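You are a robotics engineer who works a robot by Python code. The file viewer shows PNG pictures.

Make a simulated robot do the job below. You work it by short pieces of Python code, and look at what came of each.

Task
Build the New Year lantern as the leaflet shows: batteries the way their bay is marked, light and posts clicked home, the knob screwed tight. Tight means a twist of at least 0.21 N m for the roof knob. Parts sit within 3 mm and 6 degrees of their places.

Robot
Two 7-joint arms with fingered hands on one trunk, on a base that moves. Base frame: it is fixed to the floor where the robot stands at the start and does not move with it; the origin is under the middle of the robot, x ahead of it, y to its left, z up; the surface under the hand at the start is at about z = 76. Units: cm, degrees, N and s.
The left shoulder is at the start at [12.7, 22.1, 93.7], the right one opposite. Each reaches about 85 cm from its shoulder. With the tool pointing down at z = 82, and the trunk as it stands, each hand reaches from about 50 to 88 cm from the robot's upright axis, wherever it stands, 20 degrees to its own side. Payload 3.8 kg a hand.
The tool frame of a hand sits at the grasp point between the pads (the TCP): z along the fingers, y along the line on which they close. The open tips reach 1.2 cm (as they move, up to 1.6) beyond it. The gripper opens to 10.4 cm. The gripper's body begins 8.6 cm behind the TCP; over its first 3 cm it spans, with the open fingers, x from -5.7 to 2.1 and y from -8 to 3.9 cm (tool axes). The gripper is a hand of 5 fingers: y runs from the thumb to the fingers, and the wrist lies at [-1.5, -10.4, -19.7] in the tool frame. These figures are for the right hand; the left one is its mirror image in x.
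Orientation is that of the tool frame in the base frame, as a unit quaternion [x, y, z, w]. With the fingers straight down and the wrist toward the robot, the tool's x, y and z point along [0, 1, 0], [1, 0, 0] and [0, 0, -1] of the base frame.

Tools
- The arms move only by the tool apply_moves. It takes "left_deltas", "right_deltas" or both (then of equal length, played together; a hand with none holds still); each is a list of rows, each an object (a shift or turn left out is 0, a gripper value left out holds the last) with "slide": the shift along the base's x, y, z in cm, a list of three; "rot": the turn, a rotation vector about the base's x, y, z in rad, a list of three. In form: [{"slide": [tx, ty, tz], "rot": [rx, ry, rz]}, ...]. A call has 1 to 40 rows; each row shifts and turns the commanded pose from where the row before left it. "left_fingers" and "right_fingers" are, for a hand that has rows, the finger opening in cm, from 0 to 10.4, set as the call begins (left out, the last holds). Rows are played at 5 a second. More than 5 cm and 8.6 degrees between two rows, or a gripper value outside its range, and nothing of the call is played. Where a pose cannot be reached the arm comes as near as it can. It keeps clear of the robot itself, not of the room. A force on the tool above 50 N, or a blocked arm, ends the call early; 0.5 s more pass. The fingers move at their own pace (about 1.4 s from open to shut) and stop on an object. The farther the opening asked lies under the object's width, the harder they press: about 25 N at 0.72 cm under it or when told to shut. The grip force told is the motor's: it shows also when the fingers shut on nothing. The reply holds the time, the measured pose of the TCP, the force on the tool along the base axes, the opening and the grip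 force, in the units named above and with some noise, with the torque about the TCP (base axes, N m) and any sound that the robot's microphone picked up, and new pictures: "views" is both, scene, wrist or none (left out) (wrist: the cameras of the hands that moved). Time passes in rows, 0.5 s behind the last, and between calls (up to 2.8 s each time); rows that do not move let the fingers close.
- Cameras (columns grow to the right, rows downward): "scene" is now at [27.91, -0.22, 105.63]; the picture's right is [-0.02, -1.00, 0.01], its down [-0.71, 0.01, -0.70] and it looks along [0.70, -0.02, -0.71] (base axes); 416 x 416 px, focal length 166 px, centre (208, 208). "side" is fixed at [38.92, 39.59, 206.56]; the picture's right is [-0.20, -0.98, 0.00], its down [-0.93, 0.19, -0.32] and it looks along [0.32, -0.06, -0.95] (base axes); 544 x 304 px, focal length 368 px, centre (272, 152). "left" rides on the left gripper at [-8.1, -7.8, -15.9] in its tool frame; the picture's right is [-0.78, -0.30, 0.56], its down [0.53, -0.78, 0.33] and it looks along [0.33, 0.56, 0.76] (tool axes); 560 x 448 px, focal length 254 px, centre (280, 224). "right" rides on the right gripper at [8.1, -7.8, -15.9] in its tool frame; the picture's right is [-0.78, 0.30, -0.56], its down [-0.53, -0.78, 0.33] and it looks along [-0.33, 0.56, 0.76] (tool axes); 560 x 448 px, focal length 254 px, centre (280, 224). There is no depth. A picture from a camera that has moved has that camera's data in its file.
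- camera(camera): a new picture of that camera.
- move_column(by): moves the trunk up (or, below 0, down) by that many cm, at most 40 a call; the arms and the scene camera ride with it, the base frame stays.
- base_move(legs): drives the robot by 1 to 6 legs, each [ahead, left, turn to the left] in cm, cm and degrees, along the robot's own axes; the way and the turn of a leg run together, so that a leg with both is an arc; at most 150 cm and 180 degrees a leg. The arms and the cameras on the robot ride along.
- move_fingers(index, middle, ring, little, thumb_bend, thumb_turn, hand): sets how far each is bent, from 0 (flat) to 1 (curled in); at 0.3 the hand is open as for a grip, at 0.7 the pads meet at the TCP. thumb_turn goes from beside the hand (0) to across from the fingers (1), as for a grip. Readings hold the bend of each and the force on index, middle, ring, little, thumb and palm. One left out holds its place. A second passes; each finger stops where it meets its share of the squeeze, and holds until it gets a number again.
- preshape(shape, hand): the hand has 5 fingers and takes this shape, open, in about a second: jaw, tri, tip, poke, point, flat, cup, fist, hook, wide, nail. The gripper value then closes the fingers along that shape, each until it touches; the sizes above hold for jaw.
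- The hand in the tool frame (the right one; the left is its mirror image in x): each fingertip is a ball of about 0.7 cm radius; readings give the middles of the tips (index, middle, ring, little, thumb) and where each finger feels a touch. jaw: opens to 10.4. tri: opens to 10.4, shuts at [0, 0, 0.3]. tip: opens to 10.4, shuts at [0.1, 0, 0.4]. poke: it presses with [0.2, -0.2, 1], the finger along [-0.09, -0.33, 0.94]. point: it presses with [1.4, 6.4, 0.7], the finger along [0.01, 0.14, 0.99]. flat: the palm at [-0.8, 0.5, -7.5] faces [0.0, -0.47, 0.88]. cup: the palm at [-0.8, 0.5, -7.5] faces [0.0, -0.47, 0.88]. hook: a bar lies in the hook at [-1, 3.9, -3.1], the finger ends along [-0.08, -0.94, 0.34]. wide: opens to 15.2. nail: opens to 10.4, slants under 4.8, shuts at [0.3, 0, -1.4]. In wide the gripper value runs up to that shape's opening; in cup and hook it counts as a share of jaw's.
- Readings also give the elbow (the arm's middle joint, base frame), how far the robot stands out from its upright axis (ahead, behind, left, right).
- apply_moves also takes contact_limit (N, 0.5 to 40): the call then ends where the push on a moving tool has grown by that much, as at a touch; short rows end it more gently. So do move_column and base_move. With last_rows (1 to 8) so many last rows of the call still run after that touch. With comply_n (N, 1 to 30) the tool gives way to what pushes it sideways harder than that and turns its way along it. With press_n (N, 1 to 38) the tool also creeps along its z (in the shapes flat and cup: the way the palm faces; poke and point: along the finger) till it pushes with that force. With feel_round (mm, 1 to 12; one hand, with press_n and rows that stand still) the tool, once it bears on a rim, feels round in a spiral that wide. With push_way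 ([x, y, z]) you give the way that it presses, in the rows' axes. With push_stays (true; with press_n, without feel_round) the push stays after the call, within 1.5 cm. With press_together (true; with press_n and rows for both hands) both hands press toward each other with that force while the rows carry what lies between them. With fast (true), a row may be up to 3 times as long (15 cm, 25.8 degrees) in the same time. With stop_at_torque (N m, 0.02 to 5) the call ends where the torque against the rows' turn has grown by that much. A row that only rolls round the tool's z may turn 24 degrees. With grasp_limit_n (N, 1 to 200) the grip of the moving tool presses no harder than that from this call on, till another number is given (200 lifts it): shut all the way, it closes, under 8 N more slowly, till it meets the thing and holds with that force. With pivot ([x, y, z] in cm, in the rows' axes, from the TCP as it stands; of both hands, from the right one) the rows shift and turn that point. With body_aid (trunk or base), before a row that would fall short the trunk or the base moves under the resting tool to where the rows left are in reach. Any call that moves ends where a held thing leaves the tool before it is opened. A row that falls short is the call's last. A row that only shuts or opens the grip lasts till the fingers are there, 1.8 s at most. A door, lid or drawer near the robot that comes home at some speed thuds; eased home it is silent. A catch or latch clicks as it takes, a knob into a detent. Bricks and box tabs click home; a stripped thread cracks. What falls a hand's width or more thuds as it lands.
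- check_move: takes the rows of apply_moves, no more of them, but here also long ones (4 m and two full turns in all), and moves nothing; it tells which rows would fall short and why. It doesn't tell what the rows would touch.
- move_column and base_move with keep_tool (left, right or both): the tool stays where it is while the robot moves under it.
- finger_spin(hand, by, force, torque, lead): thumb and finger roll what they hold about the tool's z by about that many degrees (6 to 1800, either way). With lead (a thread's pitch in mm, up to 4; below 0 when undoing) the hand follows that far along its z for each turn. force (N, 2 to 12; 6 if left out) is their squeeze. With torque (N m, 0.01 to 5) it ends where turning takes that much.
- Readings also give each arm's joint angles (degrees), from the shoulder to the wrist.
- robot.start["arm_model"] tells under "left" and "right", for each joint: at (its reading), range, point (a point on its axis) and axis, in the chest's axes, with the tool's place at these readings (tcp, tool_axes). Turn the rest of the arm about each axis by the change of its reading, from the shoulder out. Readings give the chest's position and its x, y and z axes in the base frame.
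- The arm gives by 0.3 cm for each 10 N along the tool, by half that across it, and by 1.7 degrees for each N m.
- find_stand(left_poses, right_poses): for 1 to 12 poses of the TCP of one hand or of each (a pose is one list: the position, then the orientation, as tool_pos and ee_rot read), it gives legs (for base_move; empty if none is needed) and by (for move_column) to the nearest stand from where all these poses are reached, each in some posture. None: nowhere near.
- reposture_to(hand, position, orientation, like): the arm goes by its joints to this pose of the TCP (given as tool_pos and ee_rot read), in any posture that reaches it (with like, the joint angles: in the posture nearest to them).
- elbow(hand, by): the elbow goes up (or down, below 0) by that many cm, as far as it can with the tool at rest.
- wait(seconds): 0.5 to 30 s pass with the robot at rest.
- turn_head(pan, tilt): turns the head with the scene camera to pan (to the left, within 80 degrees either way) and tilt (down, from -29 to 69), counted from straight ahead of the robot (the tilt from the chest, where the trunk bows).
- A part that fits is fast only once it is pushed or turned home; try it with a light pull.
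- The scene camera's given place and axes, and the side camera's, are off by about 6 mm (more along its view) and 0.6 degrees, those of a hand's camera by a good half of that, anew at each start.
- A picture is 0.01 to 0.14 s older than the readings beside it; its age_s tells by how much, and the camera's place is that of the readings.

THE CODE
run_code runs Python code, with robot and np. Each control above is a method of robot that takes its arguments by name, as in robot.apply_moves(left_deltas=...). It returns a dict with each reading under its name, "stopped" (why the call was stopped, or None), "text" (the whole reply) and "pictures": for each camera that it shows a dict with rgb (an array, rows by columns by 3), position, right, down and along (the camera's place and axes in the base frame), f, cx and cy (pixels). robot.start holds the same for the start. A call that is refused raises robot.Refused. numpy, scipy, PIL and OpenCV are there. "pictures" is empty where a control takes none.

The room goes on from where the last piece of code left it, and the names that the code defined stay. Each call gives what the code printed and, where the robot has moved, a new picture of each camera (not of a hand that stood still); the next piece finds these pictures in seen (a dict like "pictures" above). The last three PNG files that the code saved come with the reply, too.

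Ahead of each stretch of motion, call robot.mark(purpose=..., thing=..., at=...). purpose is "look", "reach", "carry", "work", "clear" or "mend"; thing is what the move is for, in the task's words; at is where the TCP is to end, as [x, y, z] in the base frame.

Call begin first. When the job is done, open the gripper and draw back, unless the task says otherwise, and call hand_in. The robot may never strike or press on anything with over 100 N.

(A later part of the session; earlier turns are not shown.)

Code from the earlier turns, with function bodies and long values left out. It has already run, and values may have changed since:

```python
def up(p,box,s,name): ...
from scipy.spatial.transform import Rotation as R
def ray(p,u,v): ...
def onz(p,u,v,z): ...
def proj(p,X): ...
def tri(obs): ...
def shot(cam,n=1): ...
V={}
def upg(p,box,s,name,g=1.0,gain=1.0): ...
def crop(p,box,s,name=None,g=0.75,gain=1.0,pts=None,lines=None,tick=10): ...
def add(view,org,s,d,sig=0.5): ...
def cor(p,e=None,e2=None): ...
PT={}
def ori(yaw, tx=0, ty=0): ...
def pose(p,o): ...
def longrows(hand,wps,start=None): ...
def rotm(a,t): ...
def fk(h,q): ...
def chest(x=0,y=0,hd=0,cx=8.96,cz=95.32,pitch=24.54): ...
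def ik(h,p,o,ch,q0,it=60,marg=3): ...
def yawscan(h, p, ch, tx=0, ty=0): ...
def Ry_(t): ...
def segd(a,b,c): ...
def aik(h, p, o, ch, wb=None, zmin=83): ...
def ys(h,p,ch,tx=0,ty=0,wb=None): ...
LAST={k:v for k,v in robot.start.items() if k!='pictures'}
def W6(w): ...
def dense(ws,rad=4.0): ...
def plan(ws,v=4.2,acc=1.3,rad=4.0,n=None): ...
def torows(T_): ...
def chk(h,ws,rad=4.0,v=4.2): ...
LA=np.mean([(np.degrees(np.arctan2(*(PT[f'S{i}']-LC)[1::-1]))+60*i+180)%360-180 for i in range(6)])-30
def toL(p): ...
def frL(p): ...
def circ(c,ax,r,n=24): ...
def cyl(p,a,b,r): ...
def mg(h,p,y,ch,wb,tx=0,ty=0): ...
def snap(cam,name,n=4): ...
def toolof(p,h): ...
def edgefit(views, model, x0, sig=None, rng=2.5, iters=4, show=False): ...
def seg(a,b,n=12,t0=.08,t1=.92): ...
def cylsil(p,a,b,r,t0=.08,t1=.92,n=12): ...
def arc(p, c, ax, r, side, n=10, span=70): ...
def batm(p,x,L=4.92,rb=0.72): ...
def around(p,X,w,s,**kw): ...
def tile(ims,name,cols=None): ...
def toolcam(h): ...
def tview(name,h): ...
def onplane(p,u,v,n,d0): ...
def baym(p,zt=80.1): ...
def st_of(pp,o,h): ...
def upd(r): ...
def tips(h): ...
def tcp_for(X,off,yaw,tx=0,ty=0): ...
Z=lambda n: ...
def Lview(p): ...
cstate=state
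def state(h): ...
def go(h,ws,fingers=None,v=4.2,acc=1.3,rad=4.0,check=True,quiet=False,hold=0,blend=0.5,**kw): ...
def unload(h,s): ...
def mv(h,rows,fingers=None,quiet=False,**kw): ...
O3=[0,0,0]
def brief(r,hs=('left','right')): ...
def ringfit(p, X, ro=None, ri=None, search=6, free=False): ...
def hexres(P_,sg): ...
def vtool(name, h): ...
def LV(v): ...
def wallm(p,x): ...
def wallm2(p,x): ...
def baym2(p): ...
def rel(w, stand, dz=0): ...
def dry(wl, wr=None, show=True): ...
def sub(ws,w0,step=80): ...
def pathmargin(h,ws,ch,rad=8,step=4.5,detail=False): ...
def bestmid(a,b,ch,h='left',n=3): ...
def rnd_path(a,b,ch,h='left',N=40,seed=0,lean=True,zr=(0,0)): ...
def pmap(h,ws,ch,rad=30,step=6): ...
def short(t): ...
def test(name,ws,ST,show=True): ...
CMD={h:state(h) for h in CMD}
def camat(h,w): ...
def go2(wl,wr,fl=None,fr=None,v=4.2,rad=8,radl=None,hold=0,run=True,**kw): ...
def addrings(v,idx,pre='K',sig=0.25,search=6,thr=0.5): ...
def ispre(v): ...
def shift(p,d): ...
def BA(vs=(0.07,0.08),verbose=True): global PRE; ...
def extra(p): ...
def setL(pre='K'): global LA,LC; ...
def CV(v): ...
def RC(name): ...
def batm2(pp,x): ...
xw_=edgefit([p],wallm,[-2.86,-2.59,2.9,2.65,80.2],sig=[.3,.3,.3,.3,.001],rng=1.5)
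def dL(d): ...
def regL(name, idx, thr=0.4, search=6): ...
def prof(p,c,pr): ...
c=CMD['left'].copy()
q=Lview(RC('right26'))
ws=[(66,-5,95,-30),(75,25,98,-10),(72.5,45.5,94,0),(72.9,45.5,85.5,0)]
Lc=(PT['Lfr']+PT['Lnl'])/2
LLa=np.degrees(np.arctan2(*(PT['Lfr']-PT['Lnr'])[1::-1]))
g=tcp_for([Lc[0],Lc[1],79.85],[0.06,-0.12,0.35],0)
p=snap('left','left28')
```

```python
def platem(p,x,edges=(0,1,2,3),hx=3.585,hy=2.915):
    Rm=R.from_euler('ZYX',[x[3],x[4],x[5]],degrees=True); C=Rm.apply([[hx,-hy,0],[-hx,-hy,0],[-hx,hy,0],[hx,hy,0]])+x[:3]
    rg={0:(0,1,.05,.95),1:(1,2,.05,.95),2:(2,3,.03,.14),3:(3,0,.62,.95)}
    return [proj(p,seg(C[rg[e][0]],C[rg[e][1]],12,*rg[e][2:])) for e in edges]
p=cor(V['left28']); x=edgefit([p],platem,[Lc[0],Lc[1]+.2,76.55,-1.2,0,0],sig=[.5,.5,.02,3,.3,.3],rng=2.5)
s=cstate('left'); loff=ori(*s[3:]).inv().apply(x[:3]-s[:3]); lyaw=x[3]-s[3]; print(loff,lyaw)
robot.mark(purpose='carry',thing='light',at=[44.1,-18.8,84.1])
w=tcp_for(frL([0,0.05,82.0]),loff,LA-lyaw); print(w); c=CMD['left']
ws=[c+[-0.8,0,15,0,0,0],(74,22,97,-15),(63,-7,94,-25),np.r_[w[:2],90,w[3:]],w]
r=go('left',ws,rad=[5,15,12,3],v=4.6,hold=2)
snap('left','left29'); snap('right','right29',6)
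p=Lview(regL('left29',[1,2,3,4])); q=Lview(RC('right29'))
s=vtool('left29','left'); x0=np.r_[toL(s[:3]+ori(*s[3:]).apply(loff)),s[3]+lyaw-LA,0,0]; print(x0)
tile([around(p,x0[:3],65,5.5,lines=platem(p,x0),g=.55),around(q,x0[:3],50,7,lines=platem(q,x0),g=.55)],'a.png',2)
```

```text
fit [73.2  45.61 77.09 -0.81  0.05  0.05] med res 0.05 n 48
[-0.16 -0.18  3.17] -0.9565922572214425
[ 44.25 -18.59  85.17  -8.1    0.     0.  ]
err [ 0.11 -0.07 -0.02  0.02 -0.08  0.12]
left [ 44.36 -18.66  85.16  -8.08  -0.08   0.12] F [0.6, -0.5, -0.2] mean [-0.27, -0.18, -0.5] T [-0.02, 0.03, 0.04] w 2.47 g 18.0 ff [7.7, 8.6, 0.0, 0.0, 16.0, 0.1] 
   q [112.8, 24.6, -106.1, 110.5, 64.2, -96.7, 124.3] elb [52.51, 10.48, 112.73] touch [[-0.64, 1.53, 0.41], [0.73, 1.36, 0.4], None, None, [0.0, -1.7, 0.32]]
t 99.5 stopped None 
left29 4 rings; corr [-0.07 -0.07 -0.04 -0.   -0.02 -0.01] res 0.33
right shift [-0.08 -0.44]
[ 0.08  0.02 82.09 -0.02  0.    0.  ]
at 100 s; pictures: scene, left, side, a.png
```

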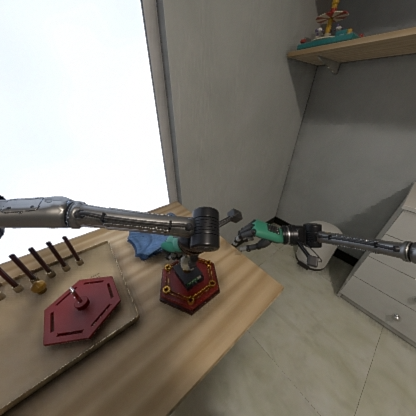

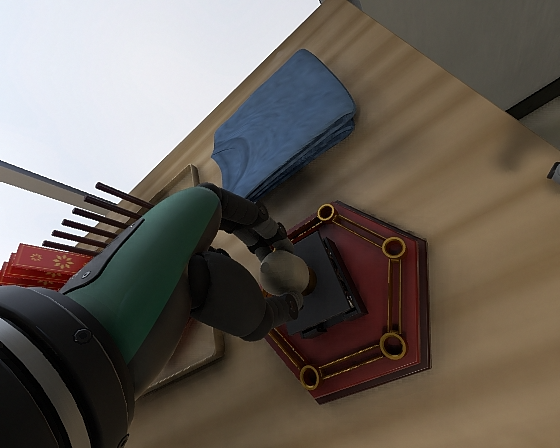

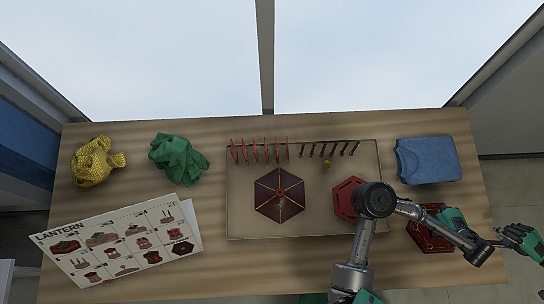

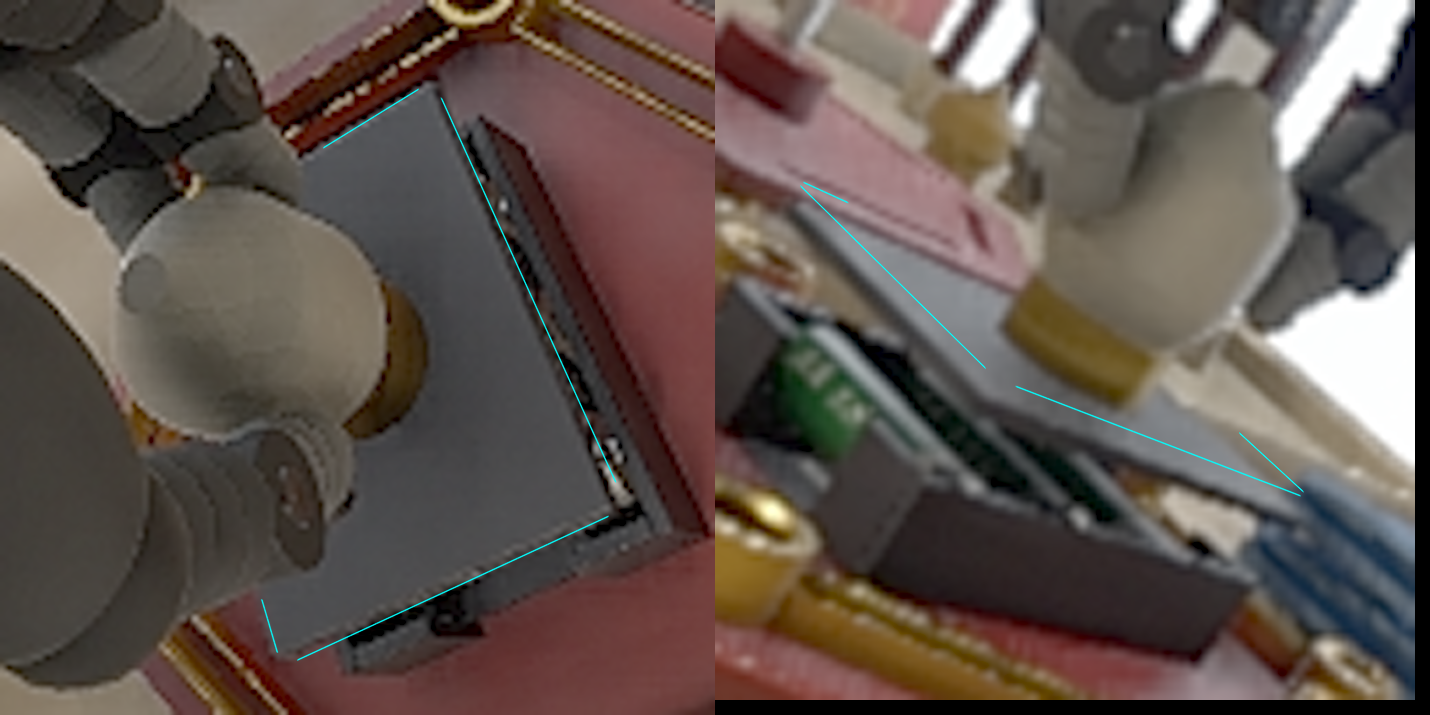

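```python
def platem2(pp,x):
    Rm=R.from_euler('ZYX',[x[3],x[4],x[5]],degrees=True); hx,hy=x[6:8]; C=Rm.apply([[hx,-hy,0],[-hx,-hy,0],[-hx,hy,0],[hx,hy,0]])+x[:3]
    if pp['cam']=='left': return platem(pp,x,hx=hx,hy=hy)
    D=C-[0,0,x[8]]
    return [proj(pp,seg(C[2],C[3],10,.05,.5)),proj(pp,seg(C[3],C[0],8,.55,.95)),proj(pp,seg(D[0],D[1],12)),proj(pp,seg(D[1],D[2],12))]
d=x0[:3]-p['position']; x1=np.r_[x0[:3]+d*(0.45/-d[2]),0,0,0,3.68,2.98,0.25]
x=edgefit([p,q],platem2,x1,sig=[.3,.3,.3,2,1,1,.1,.1,.03],rng=1.5)
tile([around(p,x0[:3],65,5.5,lines=platem2(p,x),g=.55),around(q,x0[:3],50,7,lines=platem2(q,x)+wallm(q,xw_),g=.55)],'a.png',2)
p26=Lview(regL('left26',[0,1,2,3,4]))
def bayo(pp,x):
    zt=80.2; a,b,c,d=x
    return [proj(pp,seg((a,c,zt),(b,c,zt))),proj(pp,seg((a,d,zt),(b,d,zt))),proj(pp,seg((a,1.4,zt),(a,2.8,zt),6)),proj(pp,seg((a,-1.4,zt),(a,-2.8,zt),6)),proj(pp,seg((b,1.4,zt),(b,2.8,zt),6)),proj(pp,seg((b,-1.4,zt),(b,-2.8,zt),6))]
xo=edgefit([p26],bayo,[-3.6,3.6,-2.87,2.95],rng=1.2)
around(p26,[0,0,80],60,7,name='b.png',lines=bayo(p26,xo),g=.55);
```

```text
fit [ 0.31  0.31 81.64 -1.02 -0.2   0.52  3.69  2.92  0.28] med res 0.1 n 81
left26 5 rings; corr [-0.08 -0.07  0.05  0.01 -0.03 -0.02] res 0.16
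fit [-3.65  3.71 -2.88  2.99] med res 0.05 n 48
b.png origin 299 248 scale 7
at 100 s; pictures: a.png, b.png
```

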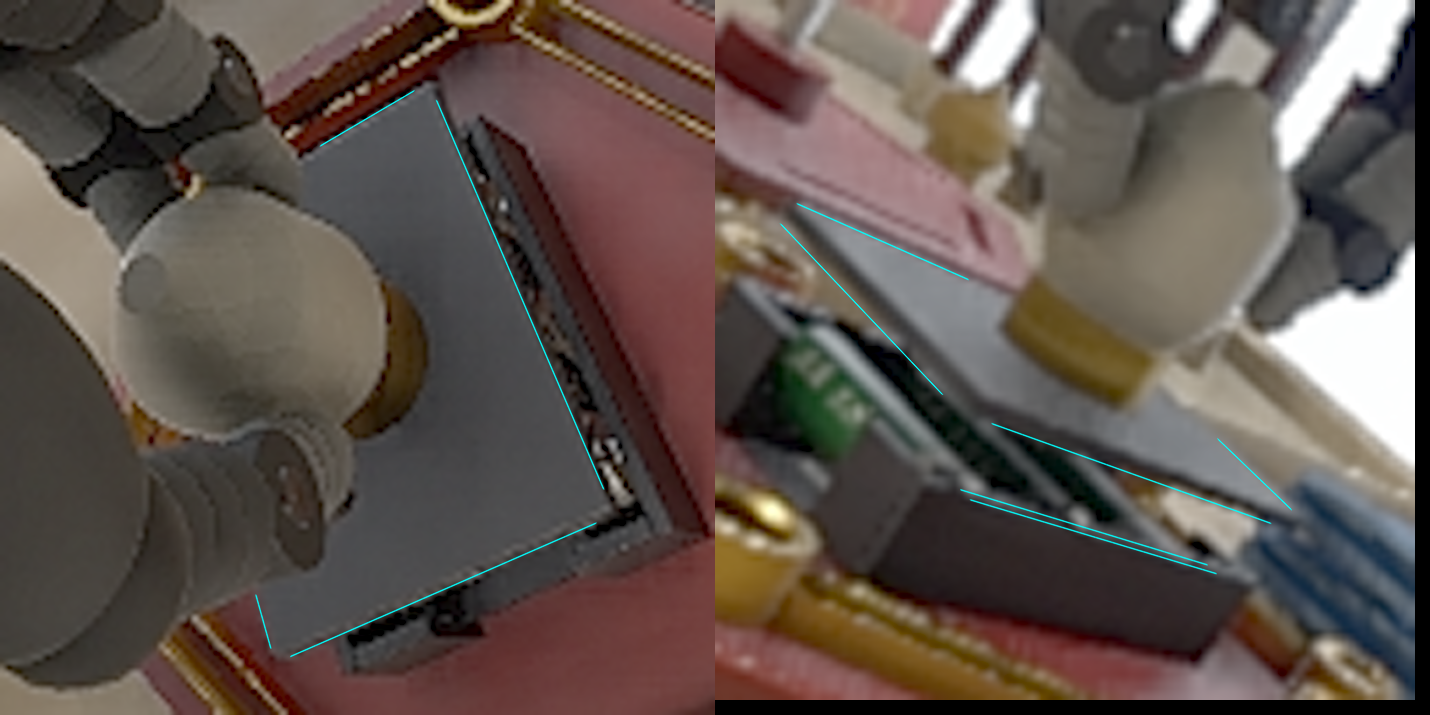

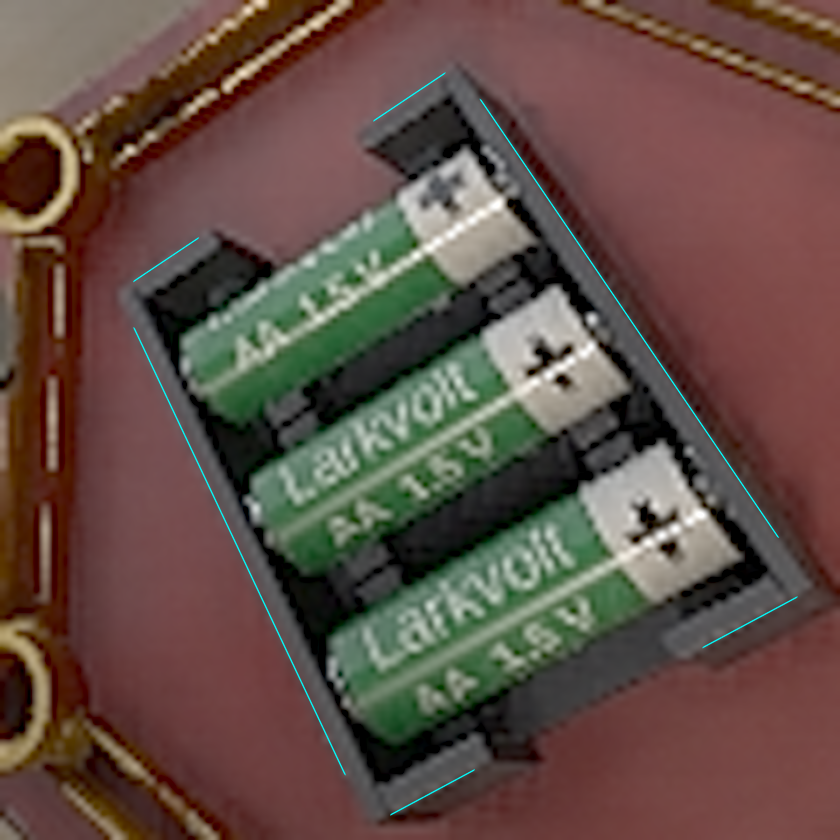

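```python
r=go('left',[CMD['left']+dL([-0.29,-0.27,-0.55])+[0,0,0,0.8,0,0]],v=0.5,acc=0.4,hold=1,blend=0)
robot.mark(purpose='work',thing='light',at=[44.0,-18.8,84.0])
r=mv('left',Z(12),press_n=14)
snap('left','left30'); snap('right','right30',6)
p=Lview(regL('left30',[1,2,3,4])); q=Lview(RC('right30'))
x=edgefit([p,q],lambda pp,x:platem2(pp,x)[:2] if pp['cam']=='right' else platem2(pp,x),[0.02,0.04,80.55,0,0,0,3.68,2.92,.28],sig=[.3,.3,.3,2,1,1,.01,.01,.01],rng=1.5)
tile([around(p,x[:3],65,5.5,lines=platem2(p,x),g=.55),around(q,x[:3],50,7,g=.55)],'a.png',2)
```

```text
err [ 0.13  0.1   0.08 -0.31 -0.06  0.07]
left [ 44.11 -18.75  84.7   -7.6   -0.1    0.13] F [0.1, -0.9, -0.3] mean None T [0.02, 0.0, 0.01] w 2.47 g 18.7 ff [7.8, 8.5, 0.0, 0.1, 16.0, 0.0] 
   q [112.1, 23.9, -106.4, 110.0, 63.8, -96.9, 125.2] elb [52.44, 9.75, 112.37] touch [[-0.78, 1.51, 0.37], [0.72, 1.35, 0.42], None, None, [-0.05, -1.71, 0.28]]
t 100.4 stopped None 
left [ 44.04 -18.78  84.13  -7.56  -0.31  -0.24] F [-2.1, 0.4, 13.0] mean [-1.1, 0.59, 11.74] T [0.05, 0.01, 0.04] w 2.5 g 17.6 ff [10.7, 10.2, 0.1, 0.0, 19.4, 0.0] 
   q [111.3, 23.7, -106.6, 109.8, 62.8, -96.5, 125.6] elb [52.65, 10.02, 112.1] touch [[-0.6, 1.47, 0.35], [0.76, 1.41, 0.45], None, None, [0.02, -1.72, 0.23]]
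t 103.0 stopped None {'heard': 'snap'}
left30 4 rings; corr [-0.   -0.07 -0.02  0.04  0.01  0.02] res 0.23
right shift [0.57 0.37]
fit [ 0.05  0.06 80.67  1.51 -0.13 -0.26  3.68  2.92  0.28] med res 0.06 n 58
at 103 s; pictures: scene, left, side, a.png
```

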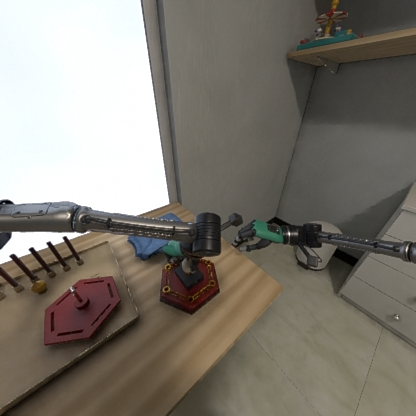

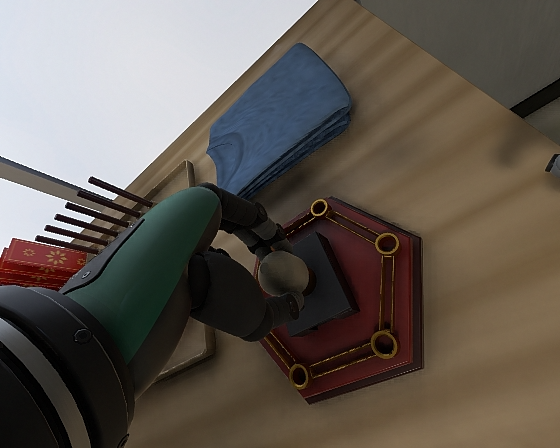

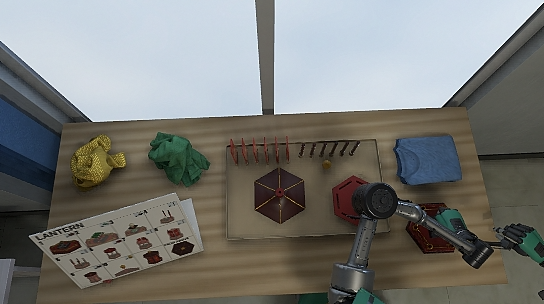

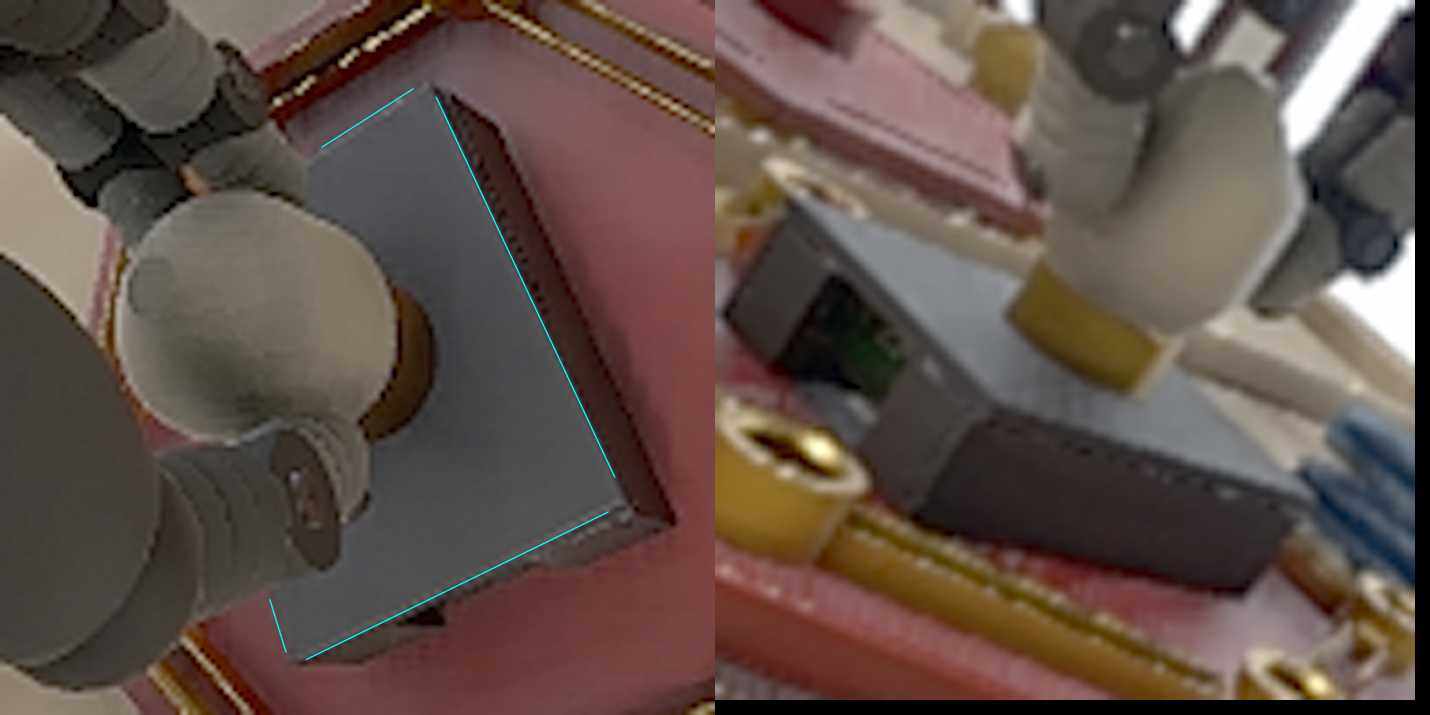

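```python
r=mv('left',[[0,0,0.3],[0,0,0.25],O3,O3,O3])
snap('right','right31',4); q=Lview(RC('right31')); around(q,x[:3],70,7,name='a.png',g=.55);
```

```text
left [ 44.05 -18.77  84.2   -7.53  -0.2    0.06] F [0.2, -2.9, 2.7] mean [-0.57, -1.45, 3.06] T [0.02, -0.02, 0.1] w 2.47 g 18.0 ff [9.9, 8.4, 0.0, 0.0, 17.2, 0.0] 
   q [111.3, 23.8, -106.4, 110.0, 63.0, -96.8, 125.6] elb [52.54, 10.25, 112.29] touch [[-0.64, 1.51, 0.37], [0.59, 1.46, 0.51], None, None, [-0.1, -1.73, 0.26]]
t 104.1 stopped None 
right shift [-0.2  -0.18]
a.png origin 101 109 scale 7
at 104 s; pictures: scene, side, a.png
```

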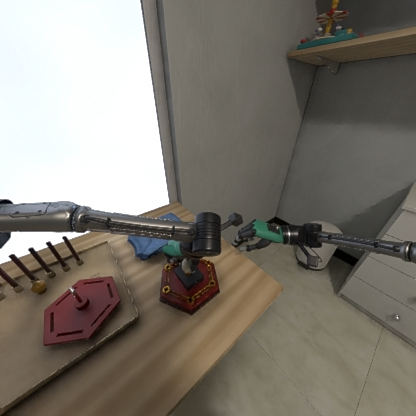

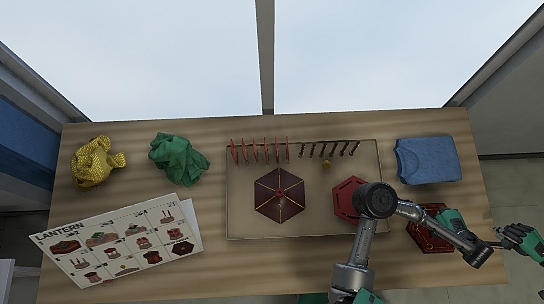

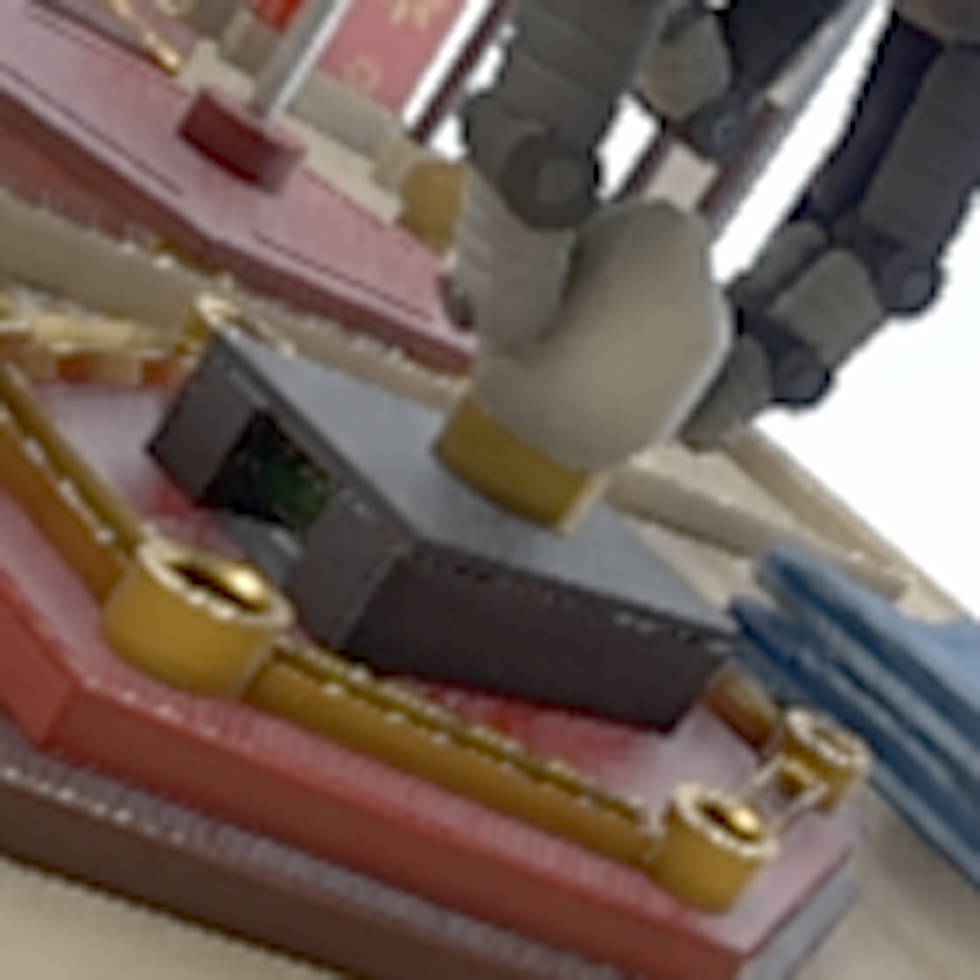

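```python
r=mv('left',[[0,0,0.32],O3,O3,O3])
snap('right','right31',4); q=Lview(RC('right31')); around(q,x[:3],70,6,name='a.png',g=.55);
```

```text
left [ 44.03 -18.77  84.24  -7.44  -0.1    0.2 ] F [0.8, -1.8, -2.9] mean [0.38, -1.79, -3.59] T [-0.01, -0.06, 0.01] w 2.43 g 17.6 ff [9.7, 8.5, 0.1, 0.1, 15.5, 0.0] 
   q [111.4, 23.7, -106.3, 110.0, 63.2, -97.1, 125.6] elb [52.42, 10.26, 112.06] touch [[-0.71, 1.47, 0.35], [0.61, 1.52, 0.63], None, None, [-0.17, -1.65, 0.24]]
t 105.0 stopped None 
right shift [-0.64 -0.53]
a.png origin 101 108 scale 6
at 105 s; pictures: scene, side, a.png
```

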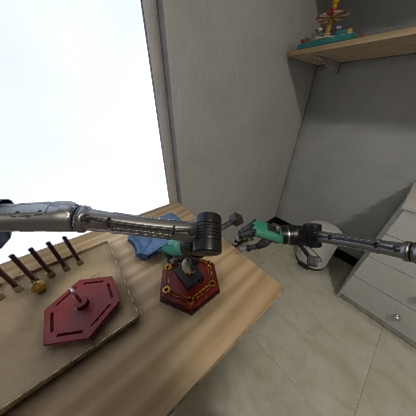

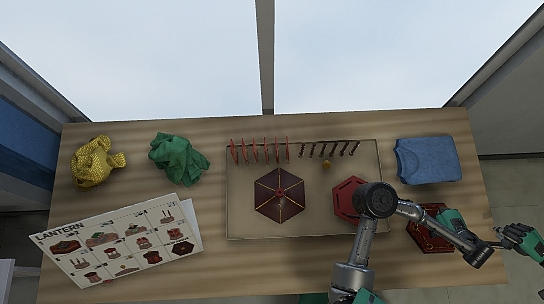

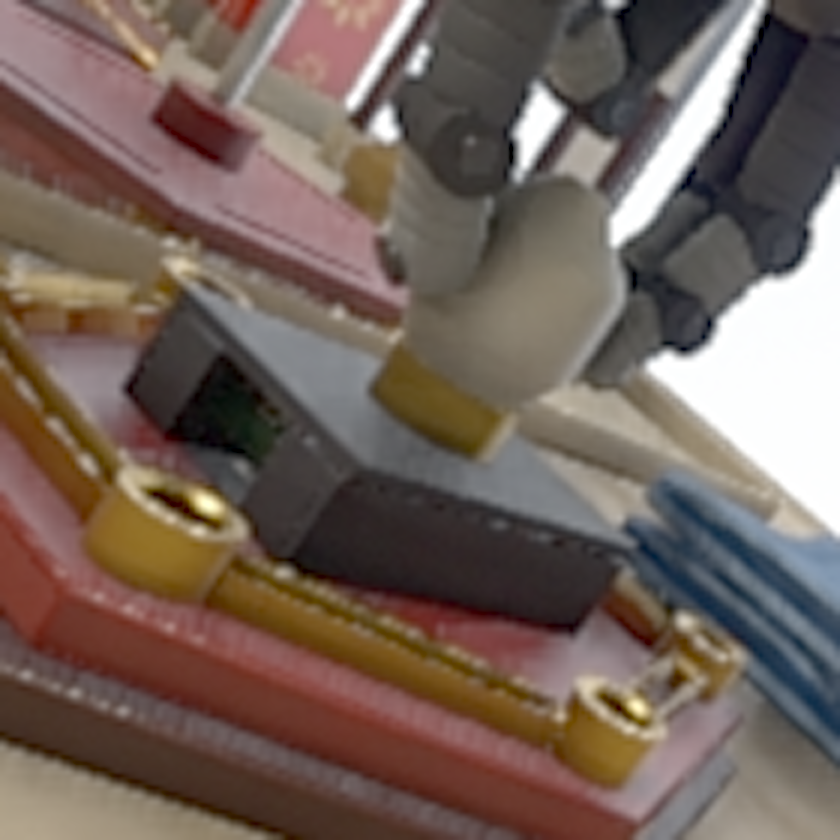

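```python
robot.mark(purpose='clear',thing='light',at=[44.0,-18.8,88])
r=mv('left',[[0,0,-0.15],O3,[0,0,1.2],[0,0,2.5]],fingers=5.0,quiet=True)
CMD['left']=state('left')*[1,1,0,1,0,0]+[0,0,CMD['left'][2],0,0,0]
PY=-40
def postgrasp(k): 
    P_=PT[f'P{k}']; return tcp_for([P_[0],P_[1],P_[2]-1.3],[0.0,0.05,0.38],PY)
g=postgrasp(1); print(g,[PT[f'P{k}'] for k in range(1,7)])
robot.mark(purpose='reach',thing='post',at=list(map(float,g[:3])))
ws=[(46,-18.5,92,-12),(68,-3,95,-35),np.r_[g[:2],95,g[3:]],g+[0,0,3.2,0,0,0]]
r=go('left',ws,fingers=2.8,rad=[3,12,3],v=4.6,hold=2); print(LAST['left_fingertips'])
p=snap('left','left32'); snap('right','right32')
crop(p,(200,120,560,400),4,'a.png',g=.65,pts=np.vstack([proj(p,np.array(list(PT.values()))),proj(p,tips('left')[[0,1,4]])]));
```

```text
[ 79.4   20.87  87.68 -40.     0.     0.  ] [array([79.43, 20.84, 88.6 ]), array([78.87, 17.08, 88.6 ]), array([78.28, 13.34, 88.6 ]), array([77.67,  9.58, 88.6 ]), array([77.03,  5.84, 88.59]), array([76.45,  2.08, 88.59])]
err [ 0.33 -0.12 -0.33  0.65 -0.01 -0.06]
left [ 79.73  20.75  90.56 -39.35  -0.01  -0.06] F [0.4, -0.2, 0.0] mean [0.06, 0.28, -0.16] T [0.01, 0.03, 0.0] w 2.84 g 0.1 ff [0.0, 0.0, 0.1, 0.0, 0.0, 0.0] 
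   q [123.5, 103.6, -103.5, 95.2, 86.6, -60.4, -1.3] elb [45.4, 46.3, 106.3] touch None
t 110.2 stopped None 
[[-0.89, 2.08, 0.37], [0.96, 2.11, 0.38], [2.56, -0.71, -5.54], [3.73, -0.79, -6.2], [0.03, -2.1, 0.37]]
a.png origin 200 120 scale 4
at 110 s; pictures: scene, left, side, a.png
```

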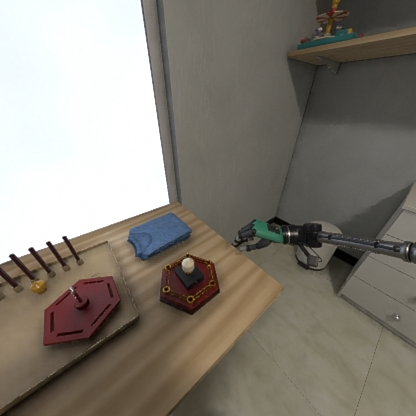

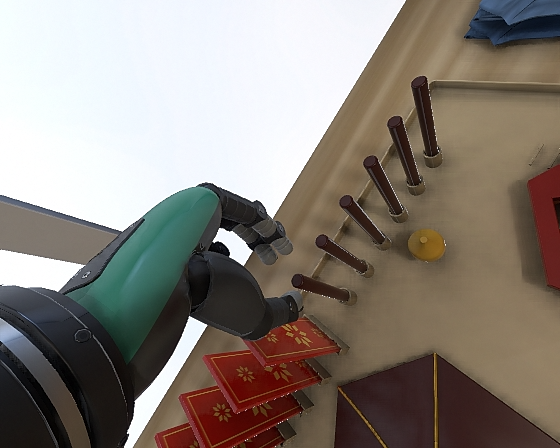

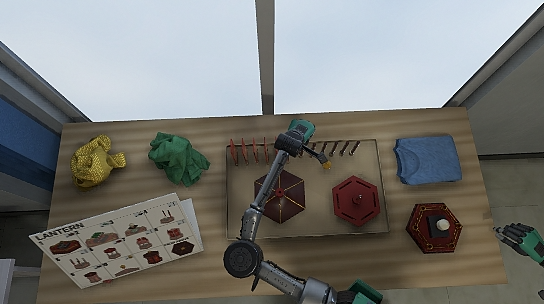

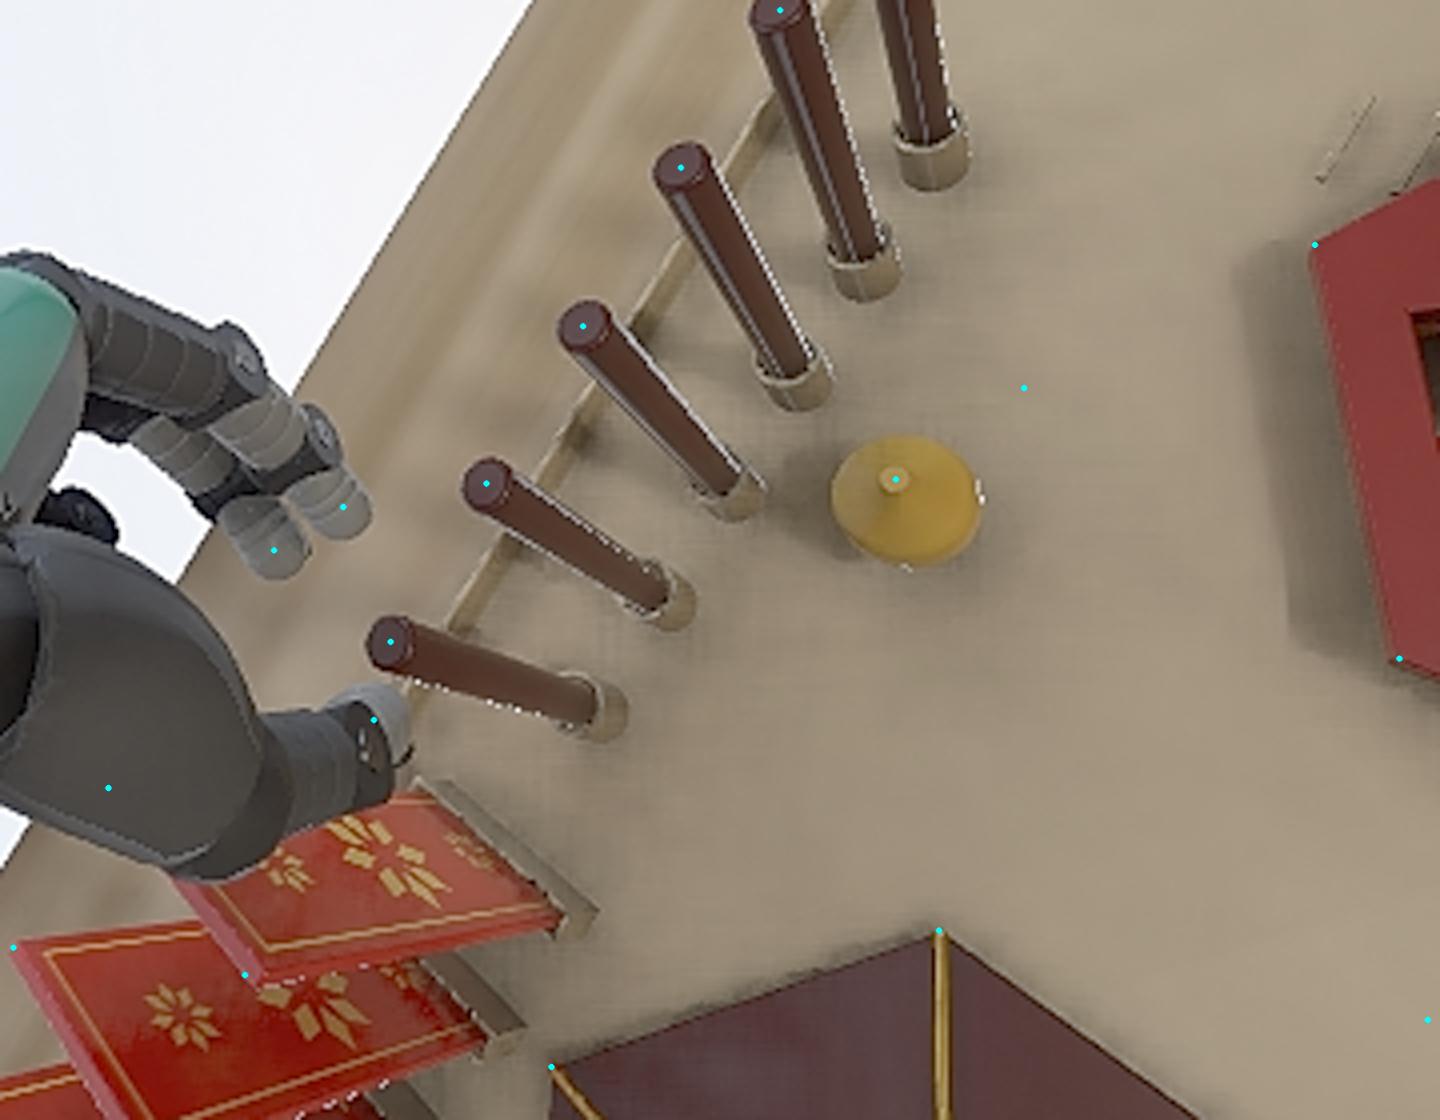

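```python
CMD['left']=cstate('left')
r=go('left',[g+[0,0,1.6,0,0,0],g],v=1.2,acc=0.6,rad=.8,contact_limit=5)
r=mv('left',Z(4),fingers=0.0,grasp_limit_n=20); print(LAST['left_fingertips'])
p=snap('left','left33')
def postm(p,x,L=12.3,rp=0.5,t0=.2,t1=.8):
    # x: point of the axis at the top (3), lean of the lower end in x and y (cm)
    a=np.array(x[:3]); d=np.array([x[3],x[4],0.]); d[2]=np.sign(L)*-np.sqrt(L*L-d@d); return cylsil(p,a,a+d,rp,t0,t1,14)
x0=np.r_[PT['P1'],0,0]
around(p,PT['P1']-[0,0,5],70,7,name='a.png',g=.65,lines=postm(p,x0));
```

```text
err [ 0.1   0.01 -0.01 -0.39 -0.13  0.  ]
left [ 79.5   20.88  87.67 -40.39  -0.13   0.  ] F [0.9, 0.3, 0.2] mean None T [0.02, 0.0, 0.01] w 2.84 g 0.1 ff [0.0, 0.0, 0.1, 0.0, 0.0, 0.0] 
   q [121.0, 104.5, -106.2, 95.6, 87.3, -55.3, -2.9] elb [44.84, 46.72, 105.83] touch None
t 112.0 stopped None 
left [ 79.49  20.87  87.67 -40.4   -0.13  -0.01] F [0.3, -0.2, 0.0] mean [0.0, -0.04, -0.03] T [-0.03, 0.0, 0.01] w 0.33 g 13.7 ff [10.6, 7.3, 0.1, 0.0, 11.4, 0.0] 
   q [121.0, 104.6, -106.2, 95.6, 87.4, -55.3, -2.9] elb [44.84, 46.72, 105.83] touch [[-0.54, 0.39, 0.44], [0.49, 0.17, 0.37], None, None, [0.01, -0.53, 0.21]]
t 114.3 stopped None 
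[[-0.79, 0.62, 0.39], [0.98, 0.5, 0.27], [2.54, -0.62, -6.31], [3.63, -0.68, -6.86], [-0.03, -0.97, 0.17]]
a.png origin 237 212 scale 7
at 114 s; pictures: scene, left, side, a.png
```

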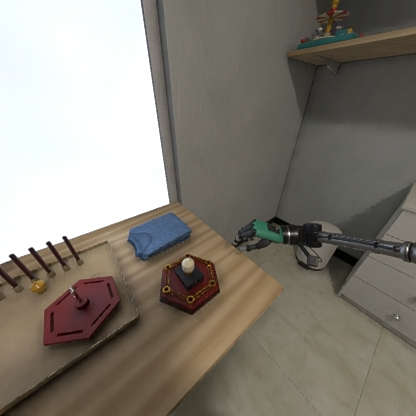

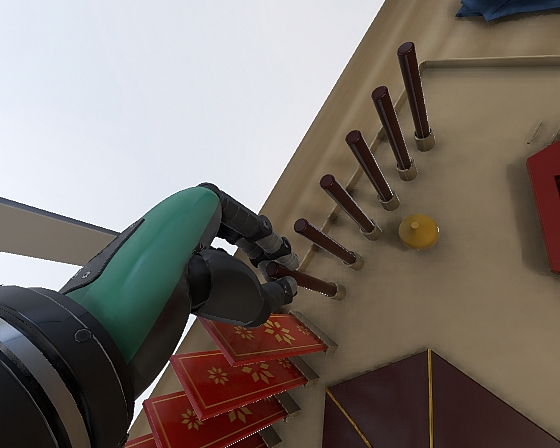

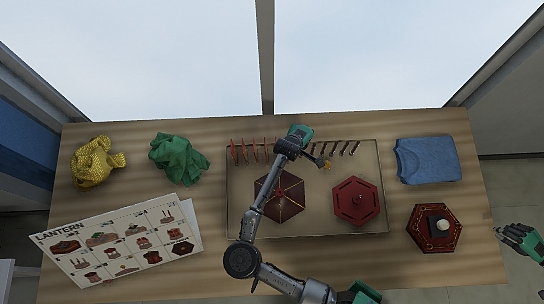

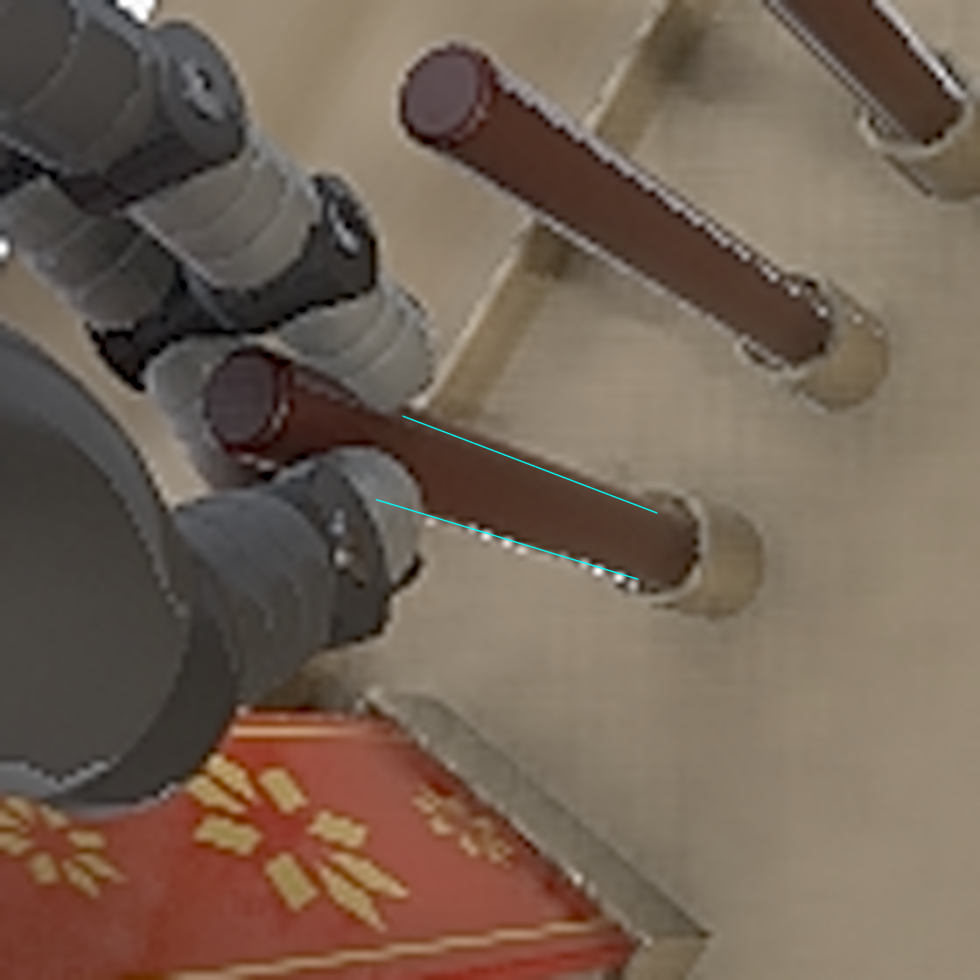

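```python
poff=np.array([0.05,0.05,11.4])
def carry_post(i,yaw=-40,zc=101.5,mid=(66,-3),run=True):
    K=PT[f'K{i}']; w=tcp_for(K+[0,0,1.0],poff,yaw); c=CMD['left']
    ws=[c+[0,0,zc-c[2]-1,0,0,0],(mid[0],mid[1],zc+1,(yaw+c[3])/2),np.r_[w[:2],zc+1,w[3:]],w]
    if not run: return chk('left',ws+[w+[0,0,-2.5,0,0,0]],rad=[6,15,6,1])
    robot.mark(purpose='carry',thing='post',at=list(map(float,w[:3]-[0,0,2.2])))
    return go('left',ws,rad=[6,15,6],v=4.6,acc=1.0,hold=2)
carry_post(2,run=False)
r=carry_post(2); print(LAST['left_fingertips'])
snap('left','left34'); snap('right','right34',6)
p=cor(V['left34']); q=RC('right34')
crop(p,(240,190,440,360),6,'a.png',g=.55,pts=proj(p,[PT[f'K{i}'] for i in range(6)]))
crop(q,(150,100,330,280),6,'b.png',g=.6,pts=proj(q,[PT[f'K{i}'] for i in range(6)]));
```

```text
20 rows: every row is in reach 
left [ 42.85 -26.1   91.85 -40.37   0.    -0.02] F [0.3, 0.4, 0.8] mean [-0.36, 0.23, 0.29] T [0.01, 0.01, -0.01] w 0.0 g 13.2 ff [27.5, 25.8, 0.1, 0.0, 0.0, 0.0] 
   q [119.6, 23.3, -102.5, 103.7, 66.5, -79.1, 90.3] elb [51.75, 10.45, 115.97] touch [[-0.62, 0.58, -0.42], [0.54, 0.78, -0.17], None, None, None]
t 119.8 stopped stopped in row 25 (left hand): the held thing left the tool; the commanded pose is now the measured one 
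[[-0.95, 0.26, 0.4], [0.92, 0.2, 0.28], [2.49, -0.43, -6.65], [3.63, -0.6, -7.07], [-0.06, -0.01, 0.04]]
right shift [ 0.03 -0.31]
a.png origin 240 190 scale 6
b.png origin 150 100 scale 6
at 120 s; pictures: scene, left, side, a.png, b.png
```

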